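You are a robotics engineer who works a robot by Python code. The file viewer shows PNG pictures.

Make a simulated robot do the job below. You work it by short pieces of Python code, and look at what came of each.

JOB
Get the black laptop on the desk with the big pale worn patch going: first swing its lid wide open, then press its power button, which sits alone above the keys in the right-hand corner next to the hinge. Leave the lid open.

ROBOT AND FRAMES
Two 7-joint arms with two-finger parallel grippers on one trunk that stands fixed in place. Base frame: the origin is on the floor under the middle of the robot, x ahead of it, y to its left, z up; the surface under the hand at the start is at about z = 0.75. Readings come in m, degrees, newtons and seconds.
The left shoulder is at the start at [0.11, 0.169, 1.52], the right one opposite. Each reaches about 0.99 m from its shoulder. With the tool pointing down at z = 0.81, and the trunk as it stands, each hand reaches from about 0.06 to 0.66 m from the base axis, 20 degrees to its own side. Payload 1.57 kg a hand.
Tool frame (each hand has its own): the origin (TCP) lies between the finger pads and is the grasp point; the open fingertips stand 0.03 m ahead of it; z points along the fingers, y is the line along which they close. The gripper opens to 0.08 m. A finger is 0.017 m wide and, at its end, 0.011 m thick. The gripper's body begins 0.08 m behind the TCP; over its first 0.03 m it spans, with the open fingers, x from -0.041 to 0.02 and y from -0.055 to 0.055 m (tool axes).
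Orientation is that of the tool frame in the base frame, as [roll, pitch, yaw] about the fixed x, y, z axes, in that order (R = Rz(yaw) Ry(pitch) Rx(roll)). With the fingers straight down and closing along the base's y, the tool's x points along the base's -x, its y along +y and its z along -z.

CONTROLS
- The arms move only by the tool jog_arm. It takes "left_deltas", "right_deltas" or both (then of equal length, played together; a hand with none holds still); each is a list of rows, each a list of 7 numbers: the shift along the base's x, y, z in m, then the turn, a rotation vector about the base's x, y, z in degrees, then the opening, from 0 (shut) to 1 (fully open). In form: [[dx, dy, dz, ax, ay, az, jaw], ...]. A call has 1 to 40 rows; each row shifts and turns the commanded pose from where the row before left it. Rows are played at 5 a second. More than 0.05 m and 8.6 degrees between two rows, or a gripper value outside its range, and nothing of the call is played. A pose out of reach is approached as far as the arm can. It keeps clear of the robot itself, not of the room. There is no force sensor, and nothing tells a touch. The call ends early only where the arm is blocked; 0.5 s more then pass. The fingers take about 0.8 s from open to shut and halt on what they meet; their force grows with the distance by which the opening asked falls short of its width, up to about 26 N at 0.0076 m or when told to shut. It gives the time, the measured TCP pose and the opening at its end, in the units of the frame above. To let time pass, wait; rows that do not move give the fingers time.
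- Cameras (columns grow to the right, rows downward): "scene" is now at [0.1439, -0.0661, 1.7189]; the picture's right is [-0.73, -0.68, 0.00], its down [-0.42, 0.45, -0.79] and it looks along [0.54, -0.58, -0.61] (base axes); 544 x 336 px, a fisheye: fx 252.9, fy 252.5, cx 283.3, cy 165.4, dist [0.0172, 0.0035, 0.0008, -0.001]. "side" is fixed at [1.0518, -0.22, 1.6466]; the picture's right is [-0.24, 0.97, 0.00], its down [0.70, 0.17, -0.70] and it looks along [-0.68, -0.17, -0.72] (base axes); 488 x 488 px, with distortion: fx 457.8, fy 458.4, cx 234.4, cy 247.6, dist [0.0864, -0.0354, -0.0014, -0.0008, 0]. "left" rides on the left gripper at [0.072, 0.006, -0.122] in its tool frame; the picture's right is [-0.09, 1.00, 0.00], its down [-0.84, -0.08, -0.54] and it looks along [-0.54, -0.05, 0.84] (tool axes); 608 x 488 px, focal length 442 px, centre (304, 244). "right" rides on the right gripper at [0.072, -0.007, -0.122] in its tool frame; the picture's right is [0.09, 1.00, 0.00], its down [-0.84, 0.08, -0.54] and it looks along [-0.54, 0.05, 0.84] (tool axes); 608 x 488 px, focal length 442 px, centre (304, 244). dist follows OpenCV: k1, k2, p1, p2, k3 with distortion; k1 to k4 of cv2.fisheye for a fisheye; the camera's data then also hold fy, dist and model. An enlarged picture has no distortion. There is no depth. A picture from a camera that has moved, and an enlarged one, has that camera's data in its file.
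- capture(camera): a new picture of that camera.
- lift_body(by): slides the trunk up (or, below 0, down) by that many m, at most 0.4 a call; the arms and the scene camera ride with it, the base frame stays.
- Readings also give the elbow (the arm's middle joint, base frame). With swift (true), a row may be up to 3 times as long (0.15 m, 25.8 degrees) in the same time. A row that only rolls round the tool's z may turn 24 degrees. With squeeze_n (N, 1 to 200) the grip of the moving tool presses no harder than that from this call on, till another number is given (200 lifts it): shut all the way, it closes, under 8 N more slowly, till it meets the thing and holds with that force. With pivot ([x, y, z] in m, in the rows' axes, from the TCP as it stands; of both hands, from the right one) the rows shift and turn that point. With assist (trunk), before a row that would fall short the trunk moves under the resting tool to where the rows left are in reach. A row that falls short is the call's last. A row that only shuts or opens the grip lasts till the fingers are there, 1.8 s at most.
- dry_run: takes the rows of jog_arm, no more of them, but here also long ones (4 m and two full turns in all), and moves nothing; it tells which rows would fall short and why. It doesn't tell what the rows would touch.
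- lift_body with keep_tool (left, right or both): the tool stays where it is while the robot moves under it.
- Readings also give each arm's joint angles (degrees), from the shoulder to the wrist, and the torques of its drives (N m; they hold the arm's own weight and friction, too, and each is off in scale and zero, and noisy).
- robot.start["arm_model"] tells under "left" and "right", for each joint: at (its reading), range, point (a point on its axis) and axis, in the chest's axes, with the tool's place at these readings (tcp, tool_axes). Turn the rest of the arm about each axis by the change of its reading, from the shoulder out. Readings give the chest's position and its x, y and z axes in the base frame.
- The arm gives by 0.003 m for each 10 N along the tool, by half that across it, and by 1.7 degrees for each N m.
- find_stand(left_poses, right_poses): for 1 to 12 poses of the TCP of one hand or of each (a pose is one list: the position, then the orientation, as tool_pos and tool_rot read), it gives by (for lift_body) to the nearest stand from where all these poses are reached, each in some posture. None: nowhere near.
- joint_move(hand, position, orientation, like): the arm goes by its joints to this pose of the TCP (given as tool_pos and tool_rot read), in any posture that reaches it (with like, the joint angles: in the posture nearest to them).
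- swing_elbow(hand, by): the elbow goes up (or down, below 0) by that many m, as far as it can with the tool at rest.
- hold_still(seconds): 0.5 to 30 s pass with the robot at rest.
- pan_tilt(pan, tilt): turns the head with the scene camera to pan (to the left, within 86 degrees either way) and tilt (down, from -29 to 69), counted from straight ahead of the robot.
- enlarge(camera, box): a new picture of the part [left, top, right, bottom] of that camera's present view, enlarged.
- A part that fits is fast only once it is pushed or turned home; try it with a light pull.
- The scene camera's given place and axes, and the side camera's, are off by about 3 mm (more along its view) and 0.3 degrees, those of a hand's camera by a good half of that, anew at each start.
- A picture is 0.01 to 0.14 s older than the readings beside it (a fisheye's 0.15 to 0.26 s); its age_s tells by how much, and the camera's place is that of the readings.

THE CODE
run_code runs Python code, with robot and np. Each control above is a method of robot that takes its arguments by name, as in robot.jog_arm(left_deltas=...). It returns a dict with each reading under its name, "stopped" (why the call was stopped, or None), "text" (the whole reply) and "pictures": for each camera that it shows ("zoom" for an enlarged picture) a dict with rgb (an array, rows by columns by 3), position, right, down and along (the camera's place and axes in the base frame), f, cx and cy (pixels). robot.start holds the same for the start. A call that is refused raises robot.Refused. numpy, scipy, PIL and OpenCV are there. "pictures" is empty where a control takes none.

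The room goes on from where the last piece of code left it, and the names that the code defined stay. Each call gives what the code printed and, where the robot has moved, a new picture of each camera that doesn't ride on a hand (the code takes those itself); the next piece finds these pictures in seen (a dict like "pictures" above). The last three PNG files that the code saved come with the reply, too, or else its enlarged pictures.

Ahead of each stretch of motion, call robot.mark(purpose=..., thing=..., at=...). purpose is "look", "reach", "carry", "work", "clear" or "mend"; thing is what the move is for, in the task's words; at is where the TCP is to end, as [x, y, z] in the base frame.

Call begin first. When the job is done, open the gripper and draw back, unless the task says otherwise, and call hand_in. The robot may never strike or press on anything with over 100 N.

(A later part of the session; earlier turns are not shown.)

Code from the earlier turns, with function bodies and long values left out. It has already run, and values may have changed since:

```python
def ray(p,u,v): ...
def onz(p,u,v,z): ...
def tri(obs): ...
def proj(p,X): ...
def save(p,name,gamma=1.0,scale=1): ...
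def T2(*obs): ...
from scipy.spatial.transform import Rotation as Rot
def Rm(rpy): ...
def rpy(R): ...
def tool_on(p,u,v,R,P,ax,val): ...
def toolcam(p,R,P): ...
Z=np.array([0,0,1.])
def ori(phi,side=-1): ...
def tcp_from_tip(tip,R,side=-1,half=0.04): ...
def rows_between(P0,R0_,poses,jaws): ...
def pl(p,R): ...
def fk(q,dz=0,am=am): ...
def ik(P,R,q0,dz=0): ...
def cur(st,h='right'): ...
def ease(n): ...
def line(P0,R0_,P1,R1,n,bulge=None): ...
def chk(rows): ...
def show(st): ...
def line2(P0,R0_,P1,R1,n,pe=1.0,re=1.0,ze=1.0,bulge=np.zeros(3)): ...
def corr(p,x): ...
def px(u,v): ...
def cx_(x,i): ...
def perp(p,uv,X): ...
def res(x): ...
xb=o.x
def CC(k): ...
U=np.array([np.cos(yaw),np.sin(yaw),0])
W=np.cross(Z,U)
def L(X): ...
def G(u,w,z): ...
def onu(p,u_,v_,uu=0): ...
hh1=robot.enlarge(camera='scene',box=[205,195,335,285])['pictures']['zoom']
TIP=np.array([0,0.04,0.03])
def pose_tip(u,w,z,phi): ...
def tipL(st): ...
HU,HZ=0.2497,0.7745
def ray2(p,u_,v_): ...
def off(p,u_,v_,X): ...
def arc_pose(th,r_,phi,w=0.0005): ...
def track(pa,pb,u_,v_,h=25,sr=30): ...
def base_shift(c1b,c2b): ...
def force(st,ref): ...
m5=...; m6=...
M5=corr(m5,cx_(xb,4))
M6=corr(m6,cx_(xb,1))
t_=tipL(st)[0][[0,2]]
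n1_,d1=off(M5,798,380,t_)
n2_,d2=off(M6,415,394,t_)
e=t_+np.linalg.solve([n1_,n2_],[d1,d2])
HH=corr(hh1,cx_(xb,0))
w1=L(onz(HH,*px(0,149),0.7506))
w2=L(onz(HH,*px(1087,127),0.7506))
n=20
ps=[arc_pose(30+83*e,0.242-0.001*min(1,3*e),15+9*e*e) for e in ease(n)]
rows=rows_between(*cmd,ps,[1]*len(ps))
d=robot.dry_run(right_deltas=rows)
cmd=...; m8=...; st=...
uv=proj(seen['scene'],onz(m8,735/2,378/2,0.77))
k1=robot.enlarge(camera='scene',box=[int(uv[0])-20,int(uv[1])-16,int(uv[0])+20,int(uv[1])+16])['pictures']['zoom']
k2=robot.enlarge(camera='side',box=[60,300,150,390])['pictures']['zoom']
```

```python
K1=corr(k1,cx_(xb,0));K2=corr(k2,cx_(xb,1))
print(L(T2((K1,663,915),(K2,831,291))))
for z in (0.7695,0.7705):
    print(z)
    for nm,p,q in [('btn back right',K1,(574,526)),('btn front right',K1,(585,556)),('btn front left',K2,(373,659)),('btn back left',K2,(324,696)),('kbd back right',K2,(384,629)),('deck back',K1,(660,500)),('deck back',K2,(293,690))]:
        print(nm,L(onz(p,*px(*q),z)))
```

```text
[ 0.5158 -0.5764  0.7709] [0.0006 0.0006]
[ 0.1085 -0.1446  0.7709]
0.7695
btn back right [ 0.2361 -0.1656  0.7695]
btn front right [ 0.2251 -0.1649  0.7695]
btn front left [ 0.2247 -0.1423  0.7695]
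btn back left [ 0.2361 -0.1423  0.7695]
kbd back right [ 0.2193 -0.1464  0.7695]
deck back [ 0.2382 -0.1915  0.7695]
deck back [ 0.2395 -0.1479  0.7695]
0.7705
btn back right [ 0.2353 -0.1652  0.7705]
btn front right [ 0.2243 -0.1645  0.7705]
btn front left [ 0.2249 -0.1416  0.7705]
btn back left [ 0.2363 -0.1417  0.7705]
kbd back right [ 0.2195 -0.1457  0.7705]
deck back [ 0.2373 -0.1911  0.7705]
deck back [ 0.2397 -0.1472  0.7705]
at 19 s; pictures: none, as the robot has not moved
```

```python
def orib(phi):
    p=np.radians(phi);z=U*np.cos(p)-Z*np.sin(p);x=U*np.sin(p)+Z*np.cos(p);return np.column_stack([x,np.cross(z,x),z])
EDGE=np.array([-0.0085,-0.0442,0.03])
def pose_edge(u,w,z,phi=45):
    R=orib(phi);return G(u,w,z)-R@EDGE,R
def edgeL(st):
    P,R=cur(st);return L(P+R@EDGE),float(np.degrees(np.arcsin(-R[2,2])))
BU,BW=0.2300,-0.1535
hull=[(x,y,z) for x in(-.0085,.0085) for y in(-.051,-.04,.04,.051) for z in(.03,-.02)]+[(x,y,z) for x in(-.041,.02) for y in(-.06,.06) for z in(-.08,-.12)]+[(.09,y,z) for y in(-.025,.015) for z in(-.11,-.14)]
th=np.radians(113.5);nl=np.array([-np.sin(th),0,-np.cos(th)])
def clear(P,R):
    q=np.array([L(P+R@np.array(h)) for h in hull])
    return round(float((((q-[HU,0,HZ])@nl)-0.0033).min()),4),round(float(q[:,2].min()-0.771),4)
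Pc,Rc=cur(st)
Ph,Rh=pose_edge(BU-0.006,BW,0.771+0.016)
def bez(p0,p1,p2,p3,t): return (1-t)**3*p0+3*(1-t)**2*t*p1+3*(1-t)*t*t*p2+t**3*p3
n=20
rv=Rot.from_matrix(Rh@Rc.T).as_rotvec()
ps=[(bez(Pc,Pc-0.09*U-0.005*Z,Ph-0.03*U+0.07*Z,Ph,e),Rot.from_rotvec(rv*e).as_matrix()@Rc) for e in ease(n)]
print([clear(*p) for p in ps])
rows=rows_between(Pc,Rc,ps,[1]*n);chk(rows)
d=robot.dry_run(right_deltas=rows_between(Pc,Rc,ps+[pose_edge(BU,BW,0.766)],[1]*(n+1)));print(d['text'])
```

```text
[(-0.0017, 0.2118), (0.0025, 0.211), (0.009, 0.2091), (0.0169, 0.2055), (0.0255, 0.1996), (0.034, 0.1908), (0.0417, 0.179), (0.0479, 0.1643), (0.0523, 0.1472), (0.0545, 0.1285), (0.0546, 0.1092), (0.0526, 0.0902), (0.0489, 0.0725), (0.044, 0.0568), (0.0383, 0.0436), (0.0325, 0.0331), (0.0272, 0.0253), (0.0229, 0.0201), (0.02, 0.017), (0.019, 0.016)]
20 rows, max step 0.0331 7.02
right hand would fall short: row 13, 14, 15, 16, 17, 18, 19, 21 (row 13: joint 7 at its end (1 is at the shoulder); short by 0.021 m and 5.0 degrees; another posture of the arm reaches the last pose; with assist the robot looks for a place from which the rows are in reach)
at 19 s; pictures: scene, side
```

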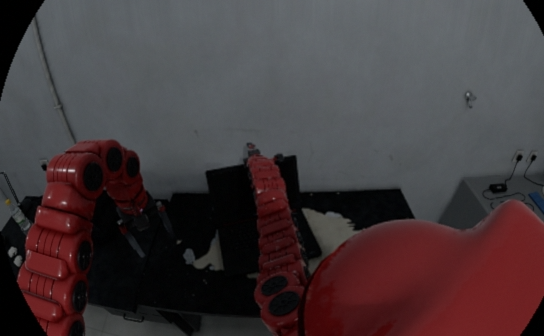

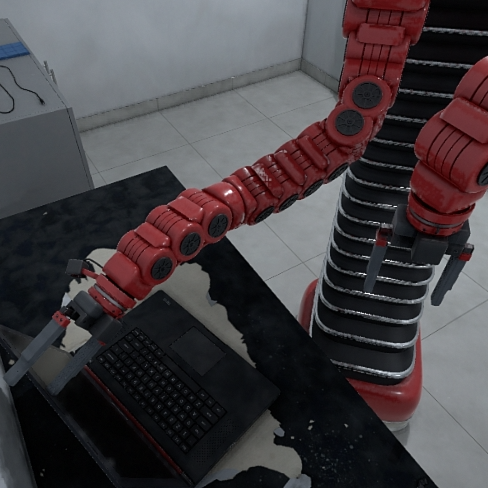

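```python
def orib(phi):
    p=np.radians(phi);z=U*np.cos(p)-Z*np.sin(p);x=-(U*np.sin(p)+Z*np.cos(p));return np.column_stack([x,np.cross(z,x),z])
EDGE=np.array([0.0085,0.0442,0.03])
for phi in (45,):
    Ph,Rh=pose_edge(BU-0.006,BW,0.771+0.016,phi)
    rv=Rot.from_matrix(Rh@Rc.T).as_rotvec()
    ps=[(bez(Pc,Pc-0.09*U-0.005*Z,Ph-0.03*U+0.07*Z,Ph,e),Rot.from_rotvec(rv*e).as_matrix()@Rc) for e in ease(n)]
    print([clear(*p) for p in ps])
    rows=rows_between(Pc,Rc,ps,[1]*n);chk(rows)
    d=robot.dry_run(right_deltas=rows_between(Pc,Rc,ps+[pose_edge(BU,BW,0.766,phi),pose_edge(BU,BW,0.755,phi)],[1]*(n+2)));print(d['text'])
print(robot.find_stand(right_poses=[pl(*pose_edge(BU,BW,0.766))])['text'])
```

```text
[(-0.0017, 0.2118), (0.0026, 0.211), (0.009, 0.2091), (0.0169, 0.2055), (0.0255, 0.1996), (0.034, 0.1908), (0.0417, 0.1789), (0.0479, 0.1642), (0.0523, 0.1471), (0.0545, 0.1285), (0.0545, 0.1091), (0.0526, 0.0901), (0.0489, 0.0724), (0.044, 0.0567), (0.0383, 0.0436), (0.0325, 0.0331), (0.0272, 0.0253), (0.0229, 0.0201), (0.02, 0.017), (0.019, 0.016)]
20 rows, max step 0.0331 7.04
right hand would fall short: row 22 (row 22: the arm can't take that pose from this posture; short by 0.005 m and 0.0 degrees; the last pose is in reach with the trunk moved by -0.05 m; with assist the robot looks for a place from which the rows are in reach)
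by: -0.2
at 19 s; pictures: scene, side
```

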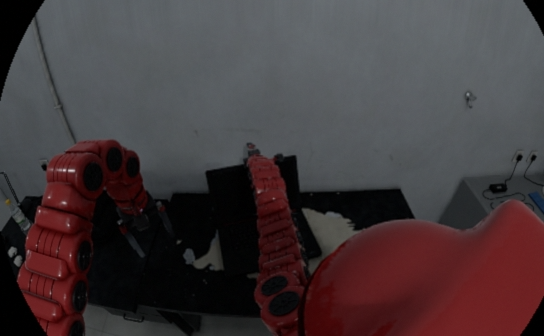

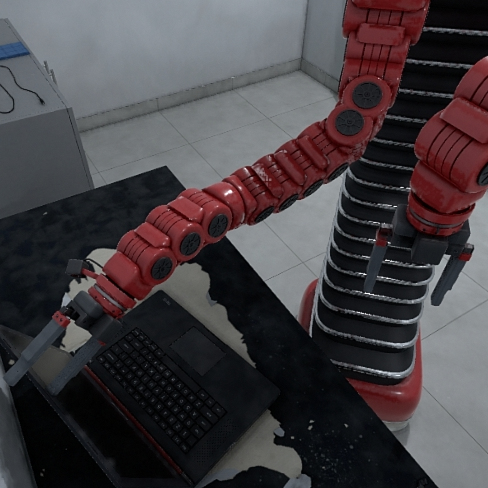

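```python
Ph,Rh=pose_edge(BU-0.005,BW,0.771+0.018)
Ph2=Ph+0.08*Z
n=17
rv=Rot.from_matrix(Rh@Rc.T).as_rotvec()
ps=[(bez(Pc,Pc-0.08*U,Ph2-0.015*U+0.05*Z,Ph2,e),Rot.from_rotvec(rv*e).as_matrix()@Rc) for e in ease(n)]
print([clear(*p) for p in ps])
rows=rows_between(Pc,Rc,ps,[1]*n);chk(rows)
d=robot.dry_run(right_deltas=rows_between(Pc,Rc,ps+[pose_edge(BU,BW,0.80)],[1]*(n+1)));print(d['text'])
if 'every row' in d['text']:
    robot.mark(purpose='reach',thing='power button',at=[float(x) for x in Ph])
    st=robot.jog_arm(right_deltas=rows);show(st);print(edgeL(st))
    q0=robot.capture(camera='right')['pictures']['right'];stq0=st
    e_=edgeL(st)[0]
    if st['stopped'] is None and abs(e_[2]-0.869)<0.006 and abs(e_[0]-0.225)<0.006:
        st=robot.lift_body(by=-0.08);show(st);print(edgeL(st))
    q1=robot.capture(camera='right')['pictures']['right'];save(q1,'a.png',0.5,2)
    q2=robot.enlarge(camera='side',box=[60,300,150,390])['pictures']['zoom'];save(q2,'b.png',0.5,2)
    stq1=st
```

```text
[(-0.0013, 0.2119), (0.0039, 0.2112), (0.0118, 0.2096), (0.0213, 0.2063), (0.0315, 0.2007), (0.0414, 0.1927), (0.0501, 0.1824), (0.0569, 0.1703), (0.0616, 0.1572), (0.0639, 0.144), (0.0641, 0.1317), (0.0625, 0.121), (0.0598, 0.1123), (0.0567, 0.1058), (0.0537, 0.1014), (0.0516, 0.0988), (0.0508, 0.098)]
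17 rows, max step 0.0336 8.3
every row is in reach
t 22.5
stopped None
right_tool_pos [0.578, -0.6726, 0.8978]
right_tool_rot [179.8, 44.5, 149.9]
right_opening 0.0799
right_joint angles [16.4, 15.2, 25.0, 8.8, 54.6, -17.7, -32.2]
right_joint torques [-0.2, 11.8, 4.53, 2.38, 0.44, 0.52, 0.07]
right_elbow [0.3059, -0.4294, 1.0913]
chest position [0.0052, -0.0018, 1.3331]
(array([ 0.2254, -0.1527,  0.8706]), 45.49964478949113)
t 23.9
stopped None
right_tool_pos [0.579, -0.6723, 0.8185]
right_tool_rot [179.8, 44.5, 149.9]
right_opening 0.0799
right_joint angles [15.8, 15.3, 25.4, 8.7, 55.0, -17.6, -32.5]
right_joint torques [0.42, 12.58, 4.35, 2.17, 0.42, 0.58, -0.01]
right_elbow [0.3041, -0.4284, 1.0098]
chest position [0.0042, -0.0015, 1.2534]
(array([ 0.2261, -0.152 ,  0.7913]), 45.49964478949113)
at 24 s; pictures: scene, side, a.png, b.png
```

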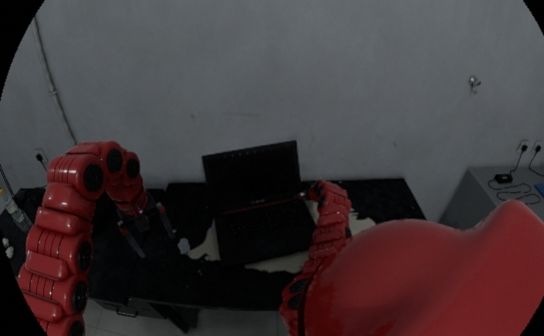

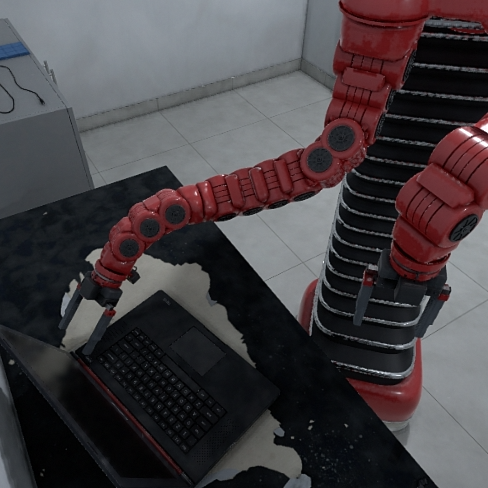

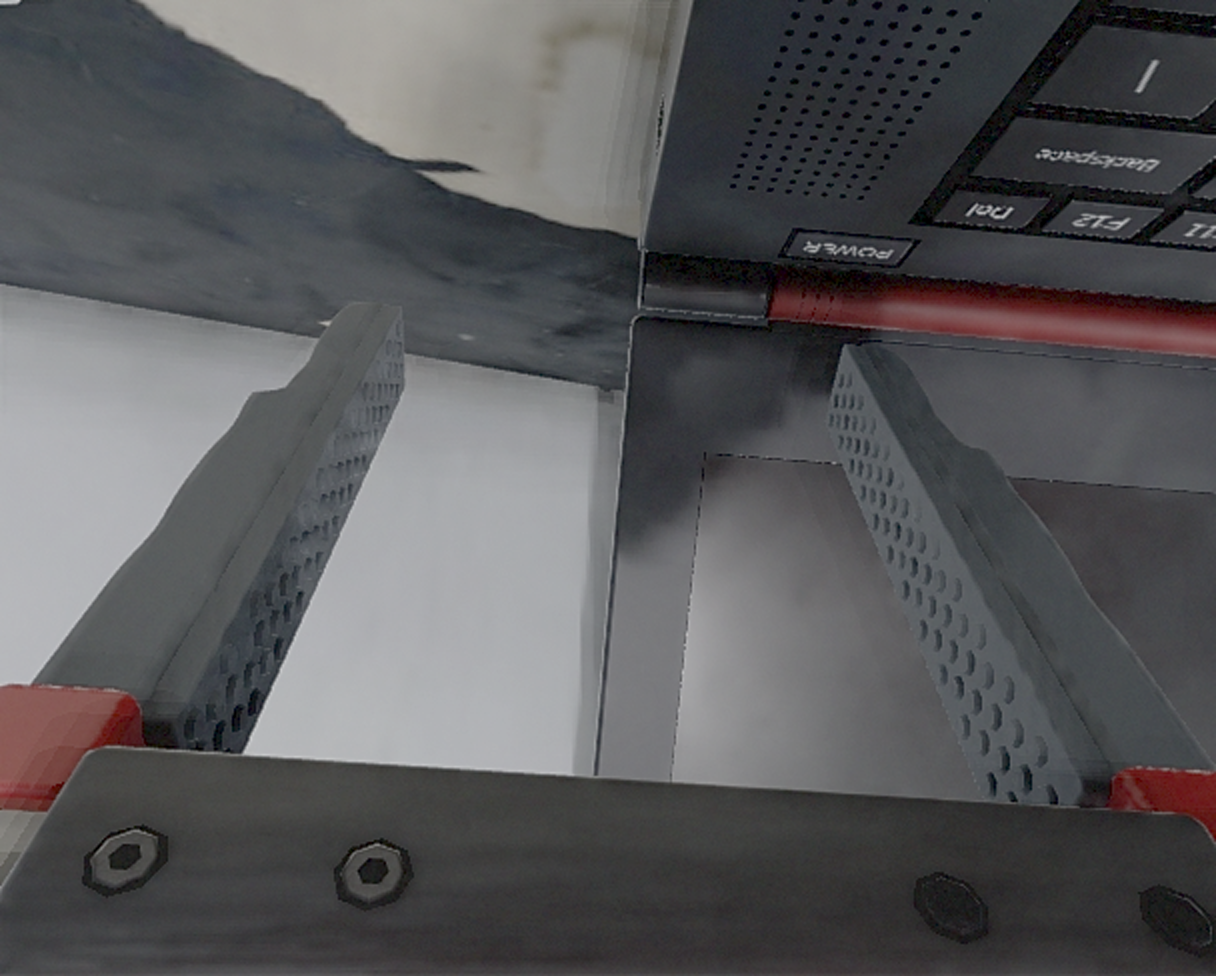

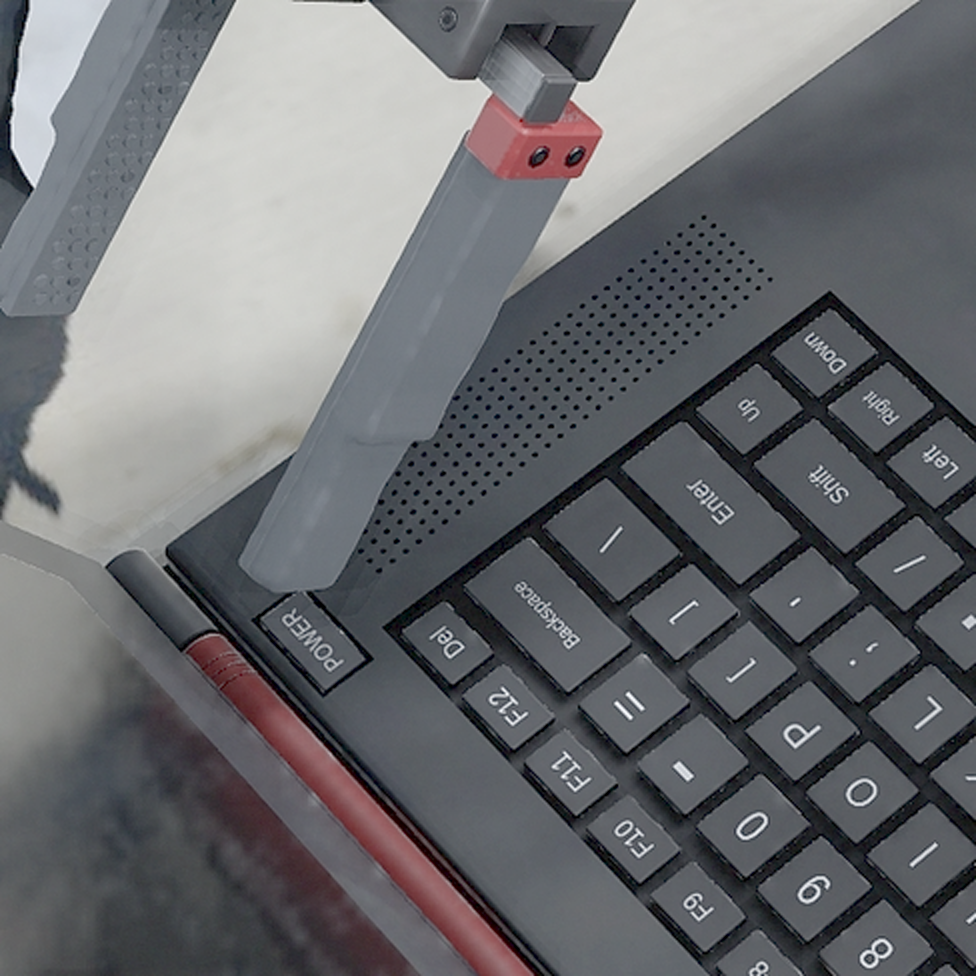

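```python
q3=robot.enlarge(camera='right',box=[370,100,480,220])['pictures']['zoom'];save(q3,'a.png',0.5,2)
Q1=corr(q1,cx_(xb,4));Q2=corr(q2,cx_(xb,1))
for (u1,v1),(u2,v2) in [((794,228),(306,589)),((921,241),(373,659)),((901,268),(324,696)),((779,256),(256,623)),((911,221),(384,629))]:
    X,e=tri([(Q1,*px(u1,v1)),(Q2,*px(u2,v2))]);print(L(X),np.round(e,4))
P,R=cur(st)
for h in [(0.0082,0.04,0.03),(-0.0082,0.04,0.03),(0.0082,-0.04,0.03),(-0.0082,-0.04,0.03)]:
    X=P+R@np.array(h);print(h,L(X),2*proj(Q1,X)+.5,2*proj(Q2,X)+.5)
```

```text
[ 0.2248 -0.1642  0.7704] [0.0004 0.0004]
[ 0.2246 -0.1405  0.771 ] [0.0008 0.0008]
[ 0.2359 -0.1402  0.771 ] [0.0011 0.0011]
[ 0.236  -0.1644  0.7705] [0.0007 0.0007]
[ 0.2191 -0.1448  0.7705] [0.0009 0.0009]
(0.0082, 0.04, 0.03) [ 0.2263 -0.1562  0.7915] [831.0816 342.0605] [301.0791 562.0031]
(-0.0082, 0.04, 0.03) [ 0.238  -0.1562  0.8029] [811.4728 420.6311] [235.8973 568.1048]
(0.0082, -0.04, 0.03) [ 0.2262 -0.2362  0.7913] [390.4862 302.8756] [ 76.7851 325.0222]
(-0.0082, -0.04, 0.03) [ 0.2379 -0.2362  0.8028] [393.8799 385.526 ] [ 10.9612 327.5569]
at 24 s; pictures: a.png
```

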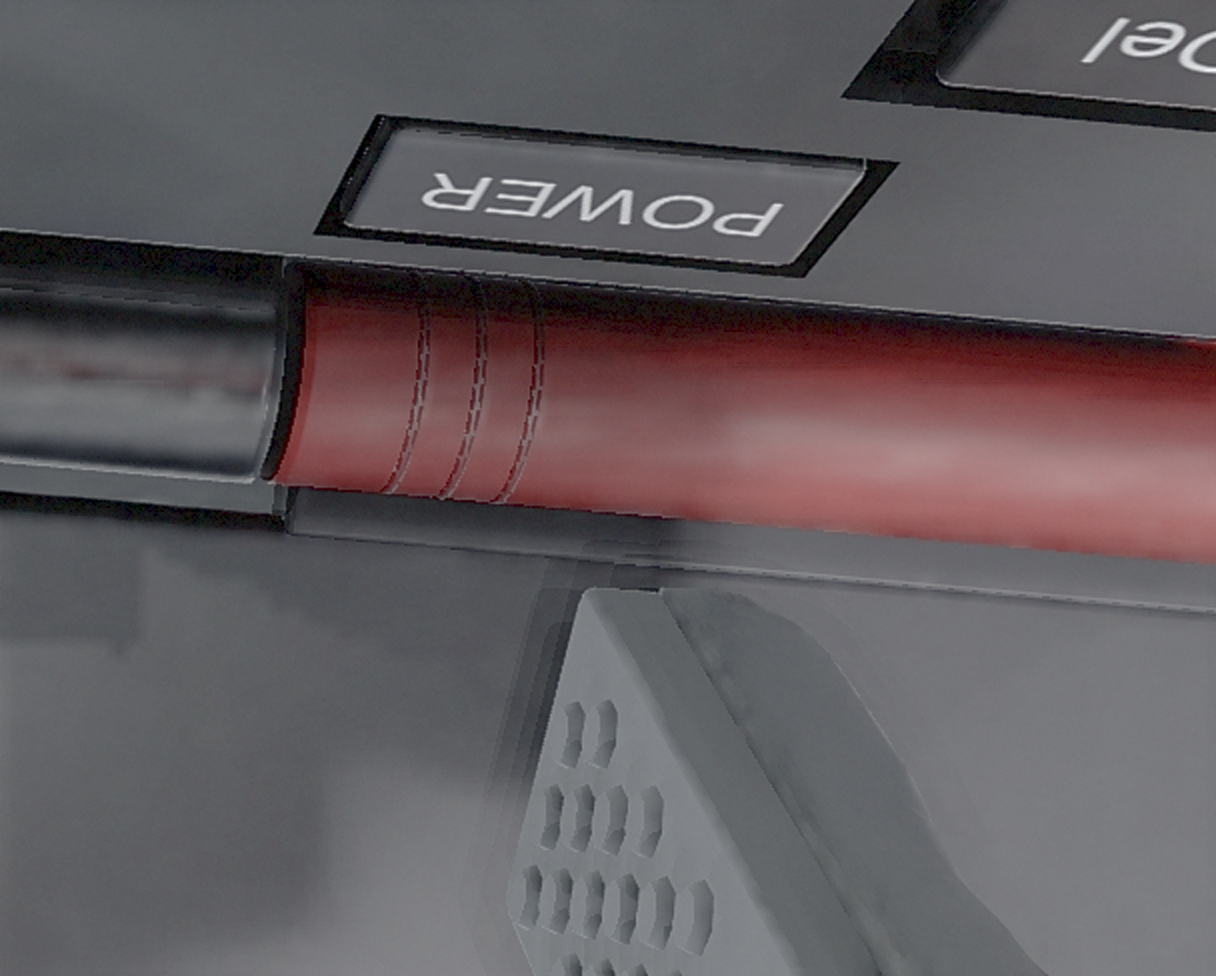

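```python
Pc,Rc=cur(st)
def pe(u,w,z): return (G(u,w,z)-Rc@EDGE,Rc)
ps=[pe(0.2272,-0.1524,0.7875),pe(0.2290,-0.1530,0.7820),pe(0.2299,-0.1533,0.7770),pe(0.2301,-0.1533,0.7735),pe(0.2301,-0.1533,0.7710),pe(0.2301,-0.1533,0.7690),pe(0.2301,-0.1533,0.7675)]
up=[pe(0.2299,-0.1533,0.7715),pe(0.2285,-0.1533,0.779),pe(0.224,-0.1533,0.789),pe(0.220,-0.1533,0.795)]
d=robot.dry_run(right_deltas=rows_between(Pc,Rc,ps+up,[1]*(len(ps)+len(up))));print(d['text'])
if 'every row' in d['text']:
    robot.mark(purpose='work',thing='power button',at=[float(x) for x in ps[-1][0]])
    stp=robot.jog_arm(right_deltas=rows_between(Pc,Rc,ps,[1]*len(ps)))
    q4=robot.enlarge(camera='right',box=[360,120,500,230])['pictures']['zoom']
    robot.mark(purpose='clear',thing='power button',at=[float(x) for x in up[-1][0]])
    st=robot.jog_arm(right_deltas=rows_between(*ps[-1],up,[1]*len(up)));cmd=up[-1]
    show(stp);print(edgeL(stp));show(st);print(edgeL(st))
    q5=robot.capture(camera='right')['pictures']['right']
    save(q4,'a.png',0.5,2);save(q5,'b.png',0.6,2)
```

```text
every row is in reach
t 25.7
stopped None
right_tool_pos [0.5813, -0.6746, 0.7961]
right_tool_rot [179.8, 44.7, 149.8]
right_opening 0.0799
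right_joint angles [18.9, 16.3, 22.3, 7.1, 53.3, -16.1, -37.8]
right_joint torques [0.81, 7.45, 3.04, -1.09, 0.29, -1.1, -0.13]
right_elbow [0.3148, -0.4305, 1.0059]
chest position [0.0039, -0.0013, 1.2545]
(array([ 0.2294, -0.1528,  0.7689]), 45.299647260921795)
t 26.9
stopped None
right_tool_pos [0.5739, -0.6699, 0.8215]
right_tool_rot [-179.9, 44.5, 150.1]
right_opening 0.0799
right_joint angles [15.7, 14.5, 26.0, 9.5, 55.8, -18.0, -30.2]
right_joint torques [0.42, 11.82, 4.72, 1.64, 0.52, 0.58, 0.06]
right_elbow [0.2987, -0.4275, 1.0083]
chest position [0.004, -0.0015, 1.2544]
(array([ 0.2205, -0.1525,  0.7941]), 45.499911197095074)
at 27 s; pictures: scene, side, a.png, b.png
```

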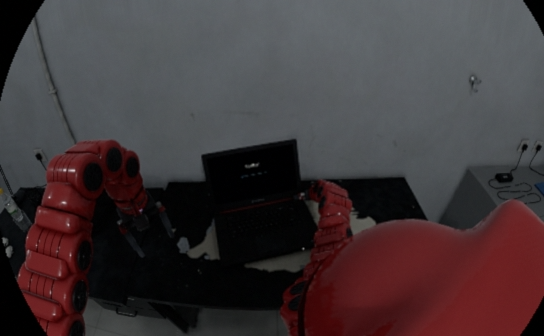

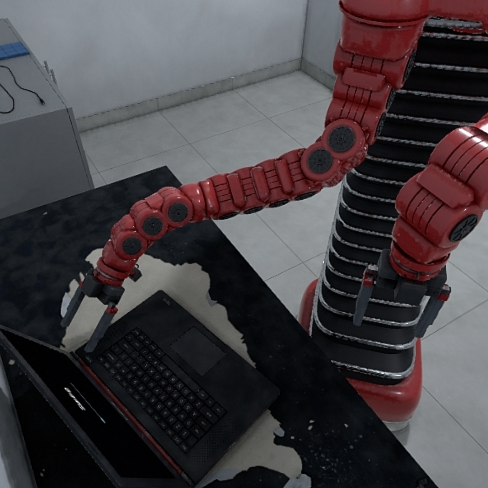

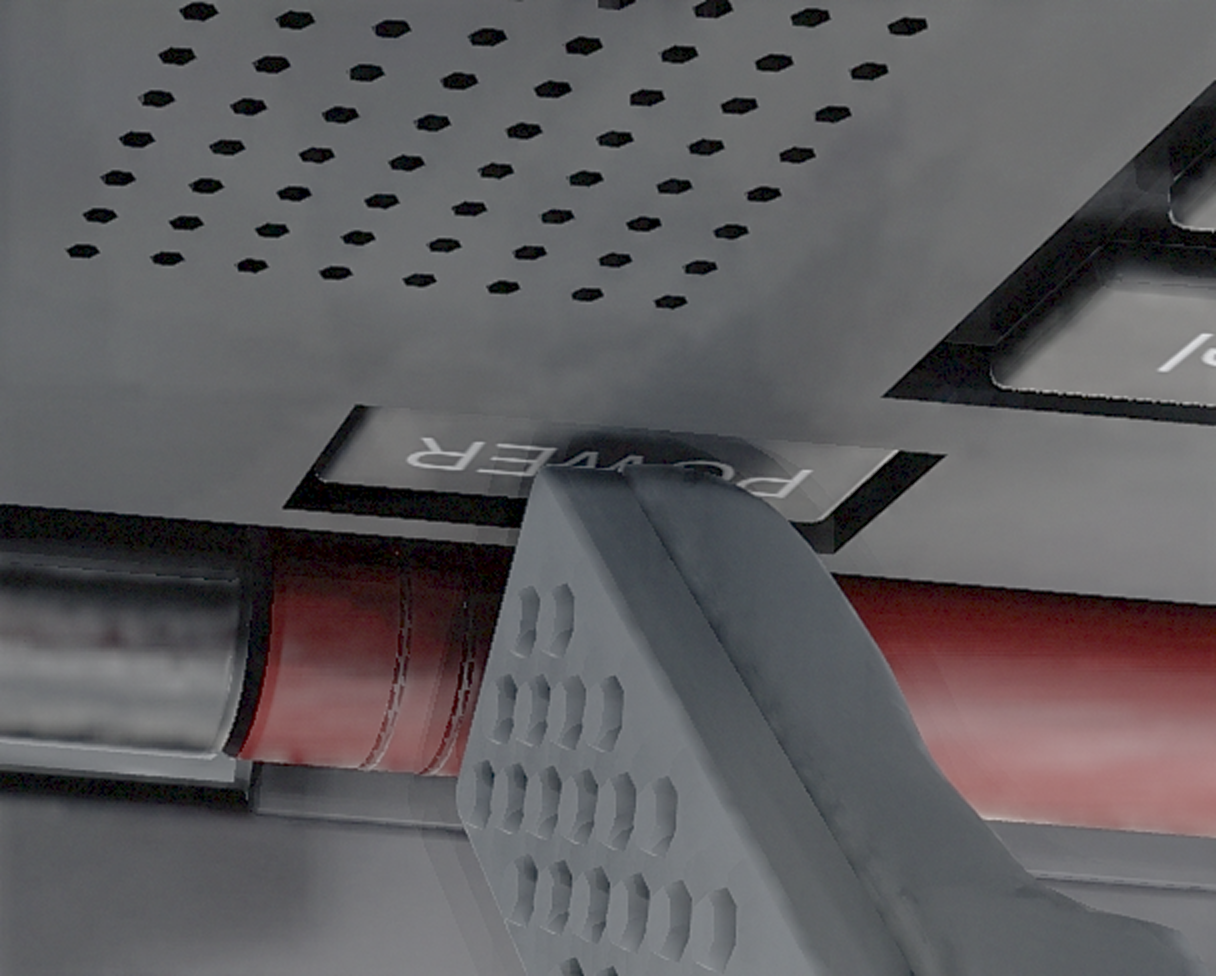

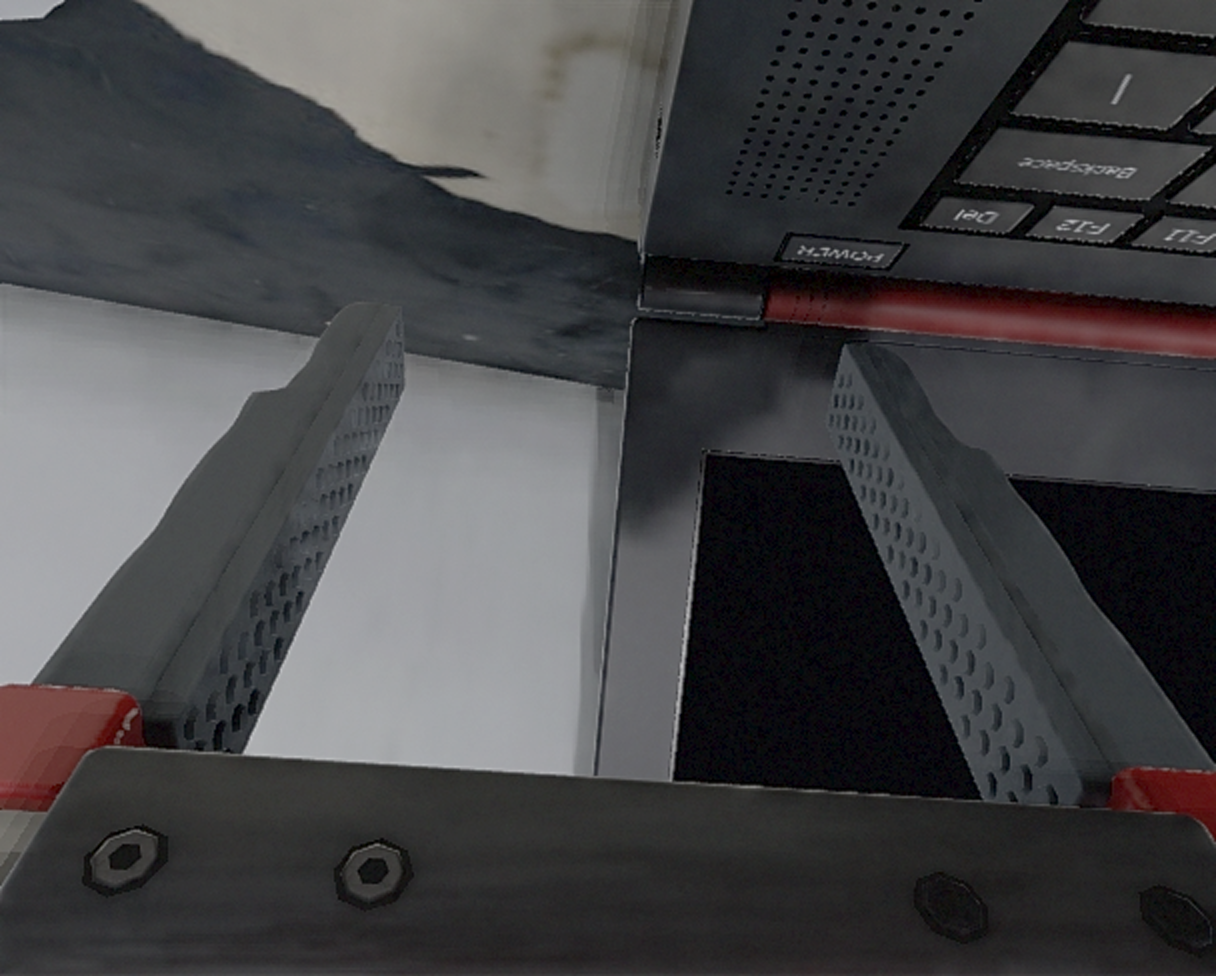

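```python
Pe=cmd[0]-0.13*U+0.11*Z-0.02*W
ps=line(cmd[0],cmd[1],Pe,cmd[1],8)
rows=rows_between(*cmd,ps,[1]*len(ps));chk(rows)
d=robot.dry_run(right_deltas=rows);print(d['text'])
if 'every row' in d['text']:
    robot.mark(purpose='clear',thing='laptop',at=[float(x) for x in Pe])
    st=robot.jog_arm(right_deltas=rows);show(st);print(edgeL(st),st['left_tool_pos'])
e1=robot.enlarge(camera='scene',box=[180,130,340,280])['pictures']['zoom'];save(e1,'a.png',0.6,2)
e2=robot.enlarge(camera='side',box=[0,230,290,488])['pictures']['zoom'];save(e2,'b.png',0.6,2)
```

```text
8 rows, max step 0.0321 0.0
every row is in reach
t 29.8
stopped None
right_tool_pos [0.4501, -0.6218, 0.9327]
right_tool_rot [179.8, 44.6, 150.0]
right_opening 0.0799
right_joint angles [49.2, 8.9, 28.9, 27.1, 67.8, -26.9, 0.1]
right_joint torques [0.53, 11.55, 2.0, 0.46, 0.14, 0.6, 0.09]
right_elbow [0.1414, -0.4425, 1.0325]
chest position [0.0034, -0.0015, 1.2542]
(array([ 0.0891, -0.1724,  0.9055]), 45.3996460273935) [0.5873, -0.0865, 1.071]
at 30 s; pictures: scene, side, a.png, b.png
```

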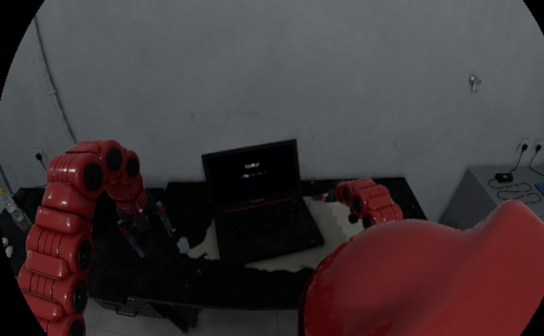

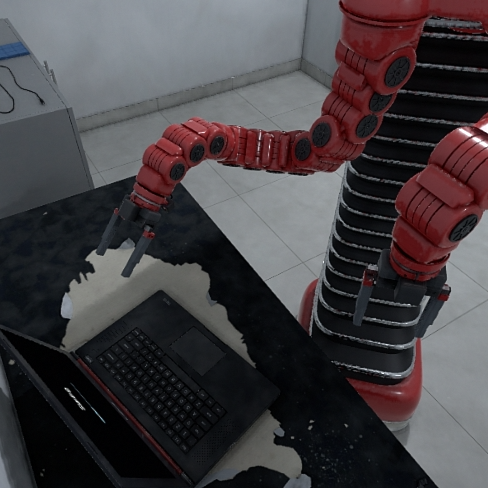

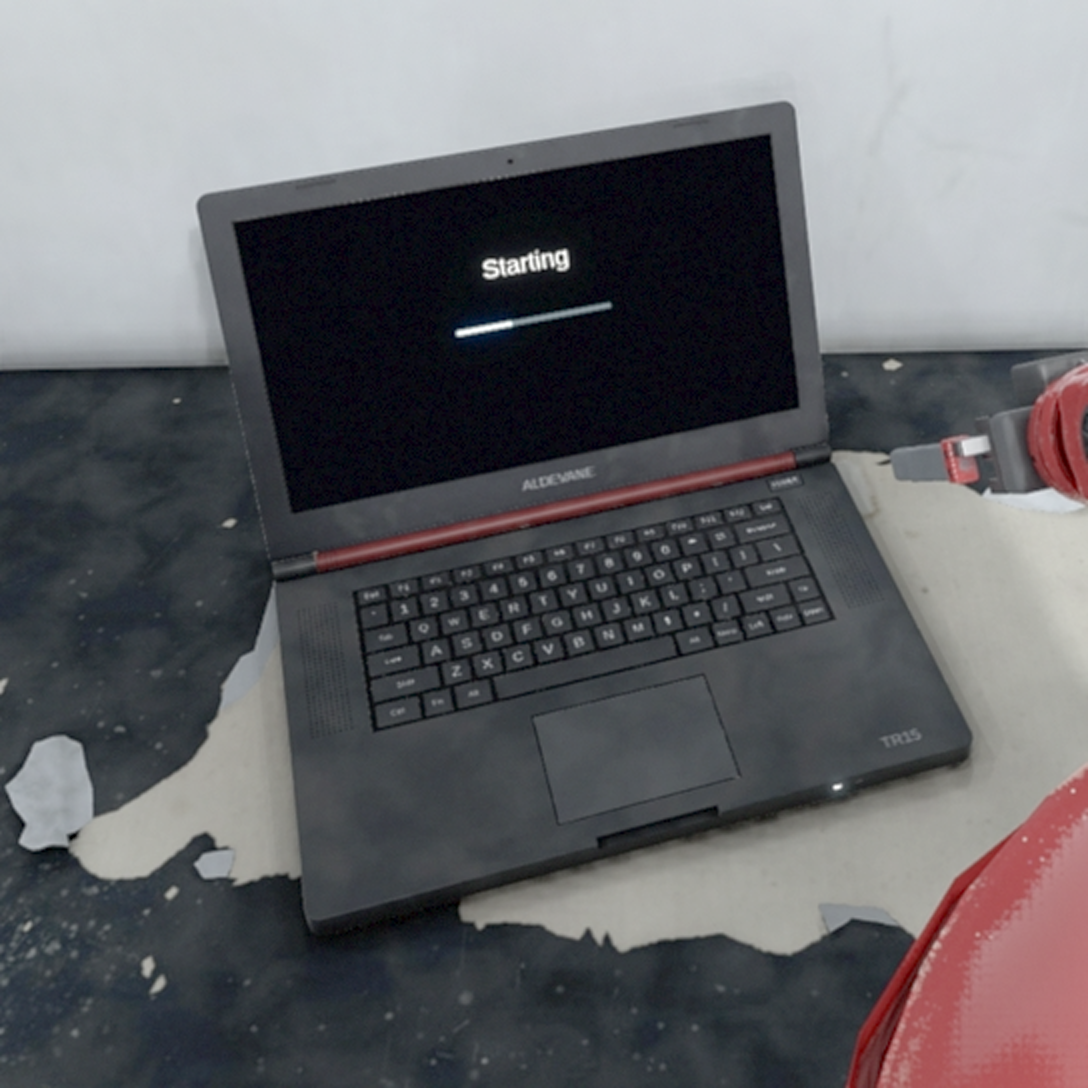

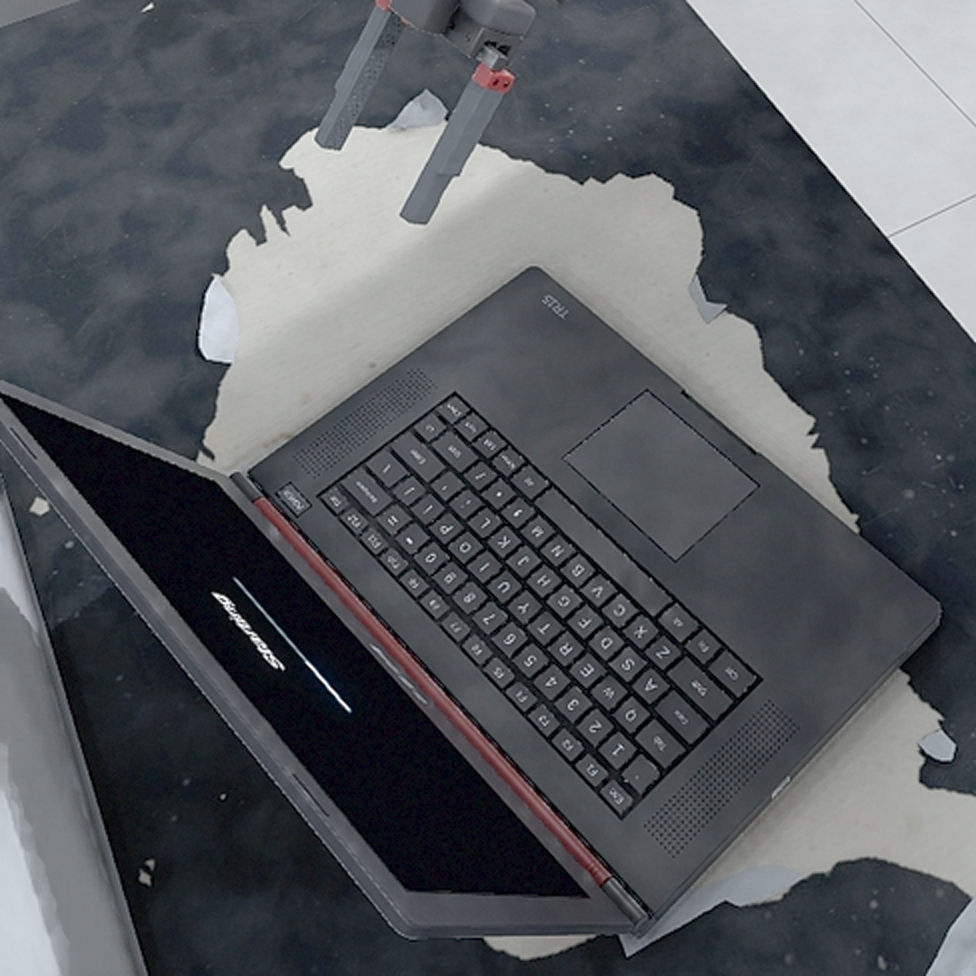

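```python
E1=corr(e1,cx_(xb,0));E2=corr(e2,cx_(xb,1))
t=L(tri([(E1,*px(235,222)),(E2,*px(406,891))])[0]);b_=L(tri([(E1,*px(294,512)),(E2,*px(591,897))])[0])
print(t,b_,'lid angle',np.degrees(np.arctan2(t[2]-b_[2],-(t[0]-b_[0]))))
print('notch ends',L(onz(E2,*px(686,389),0.7705)),L(onz(E2,*px(757,449),0.7705)))
```

```text
[0.3408 0.1707 0.9827] [0.2637 0.1709 0.8058] lid angle 113.52888025275166
notch ends [ 0.0009 -0.0352  0.7705] [0.0015 0.0319 0.7705]
at 30 s; pictures: none, as the robot has not moved
```

Request:
hand_in()

```text
Handed in.
```

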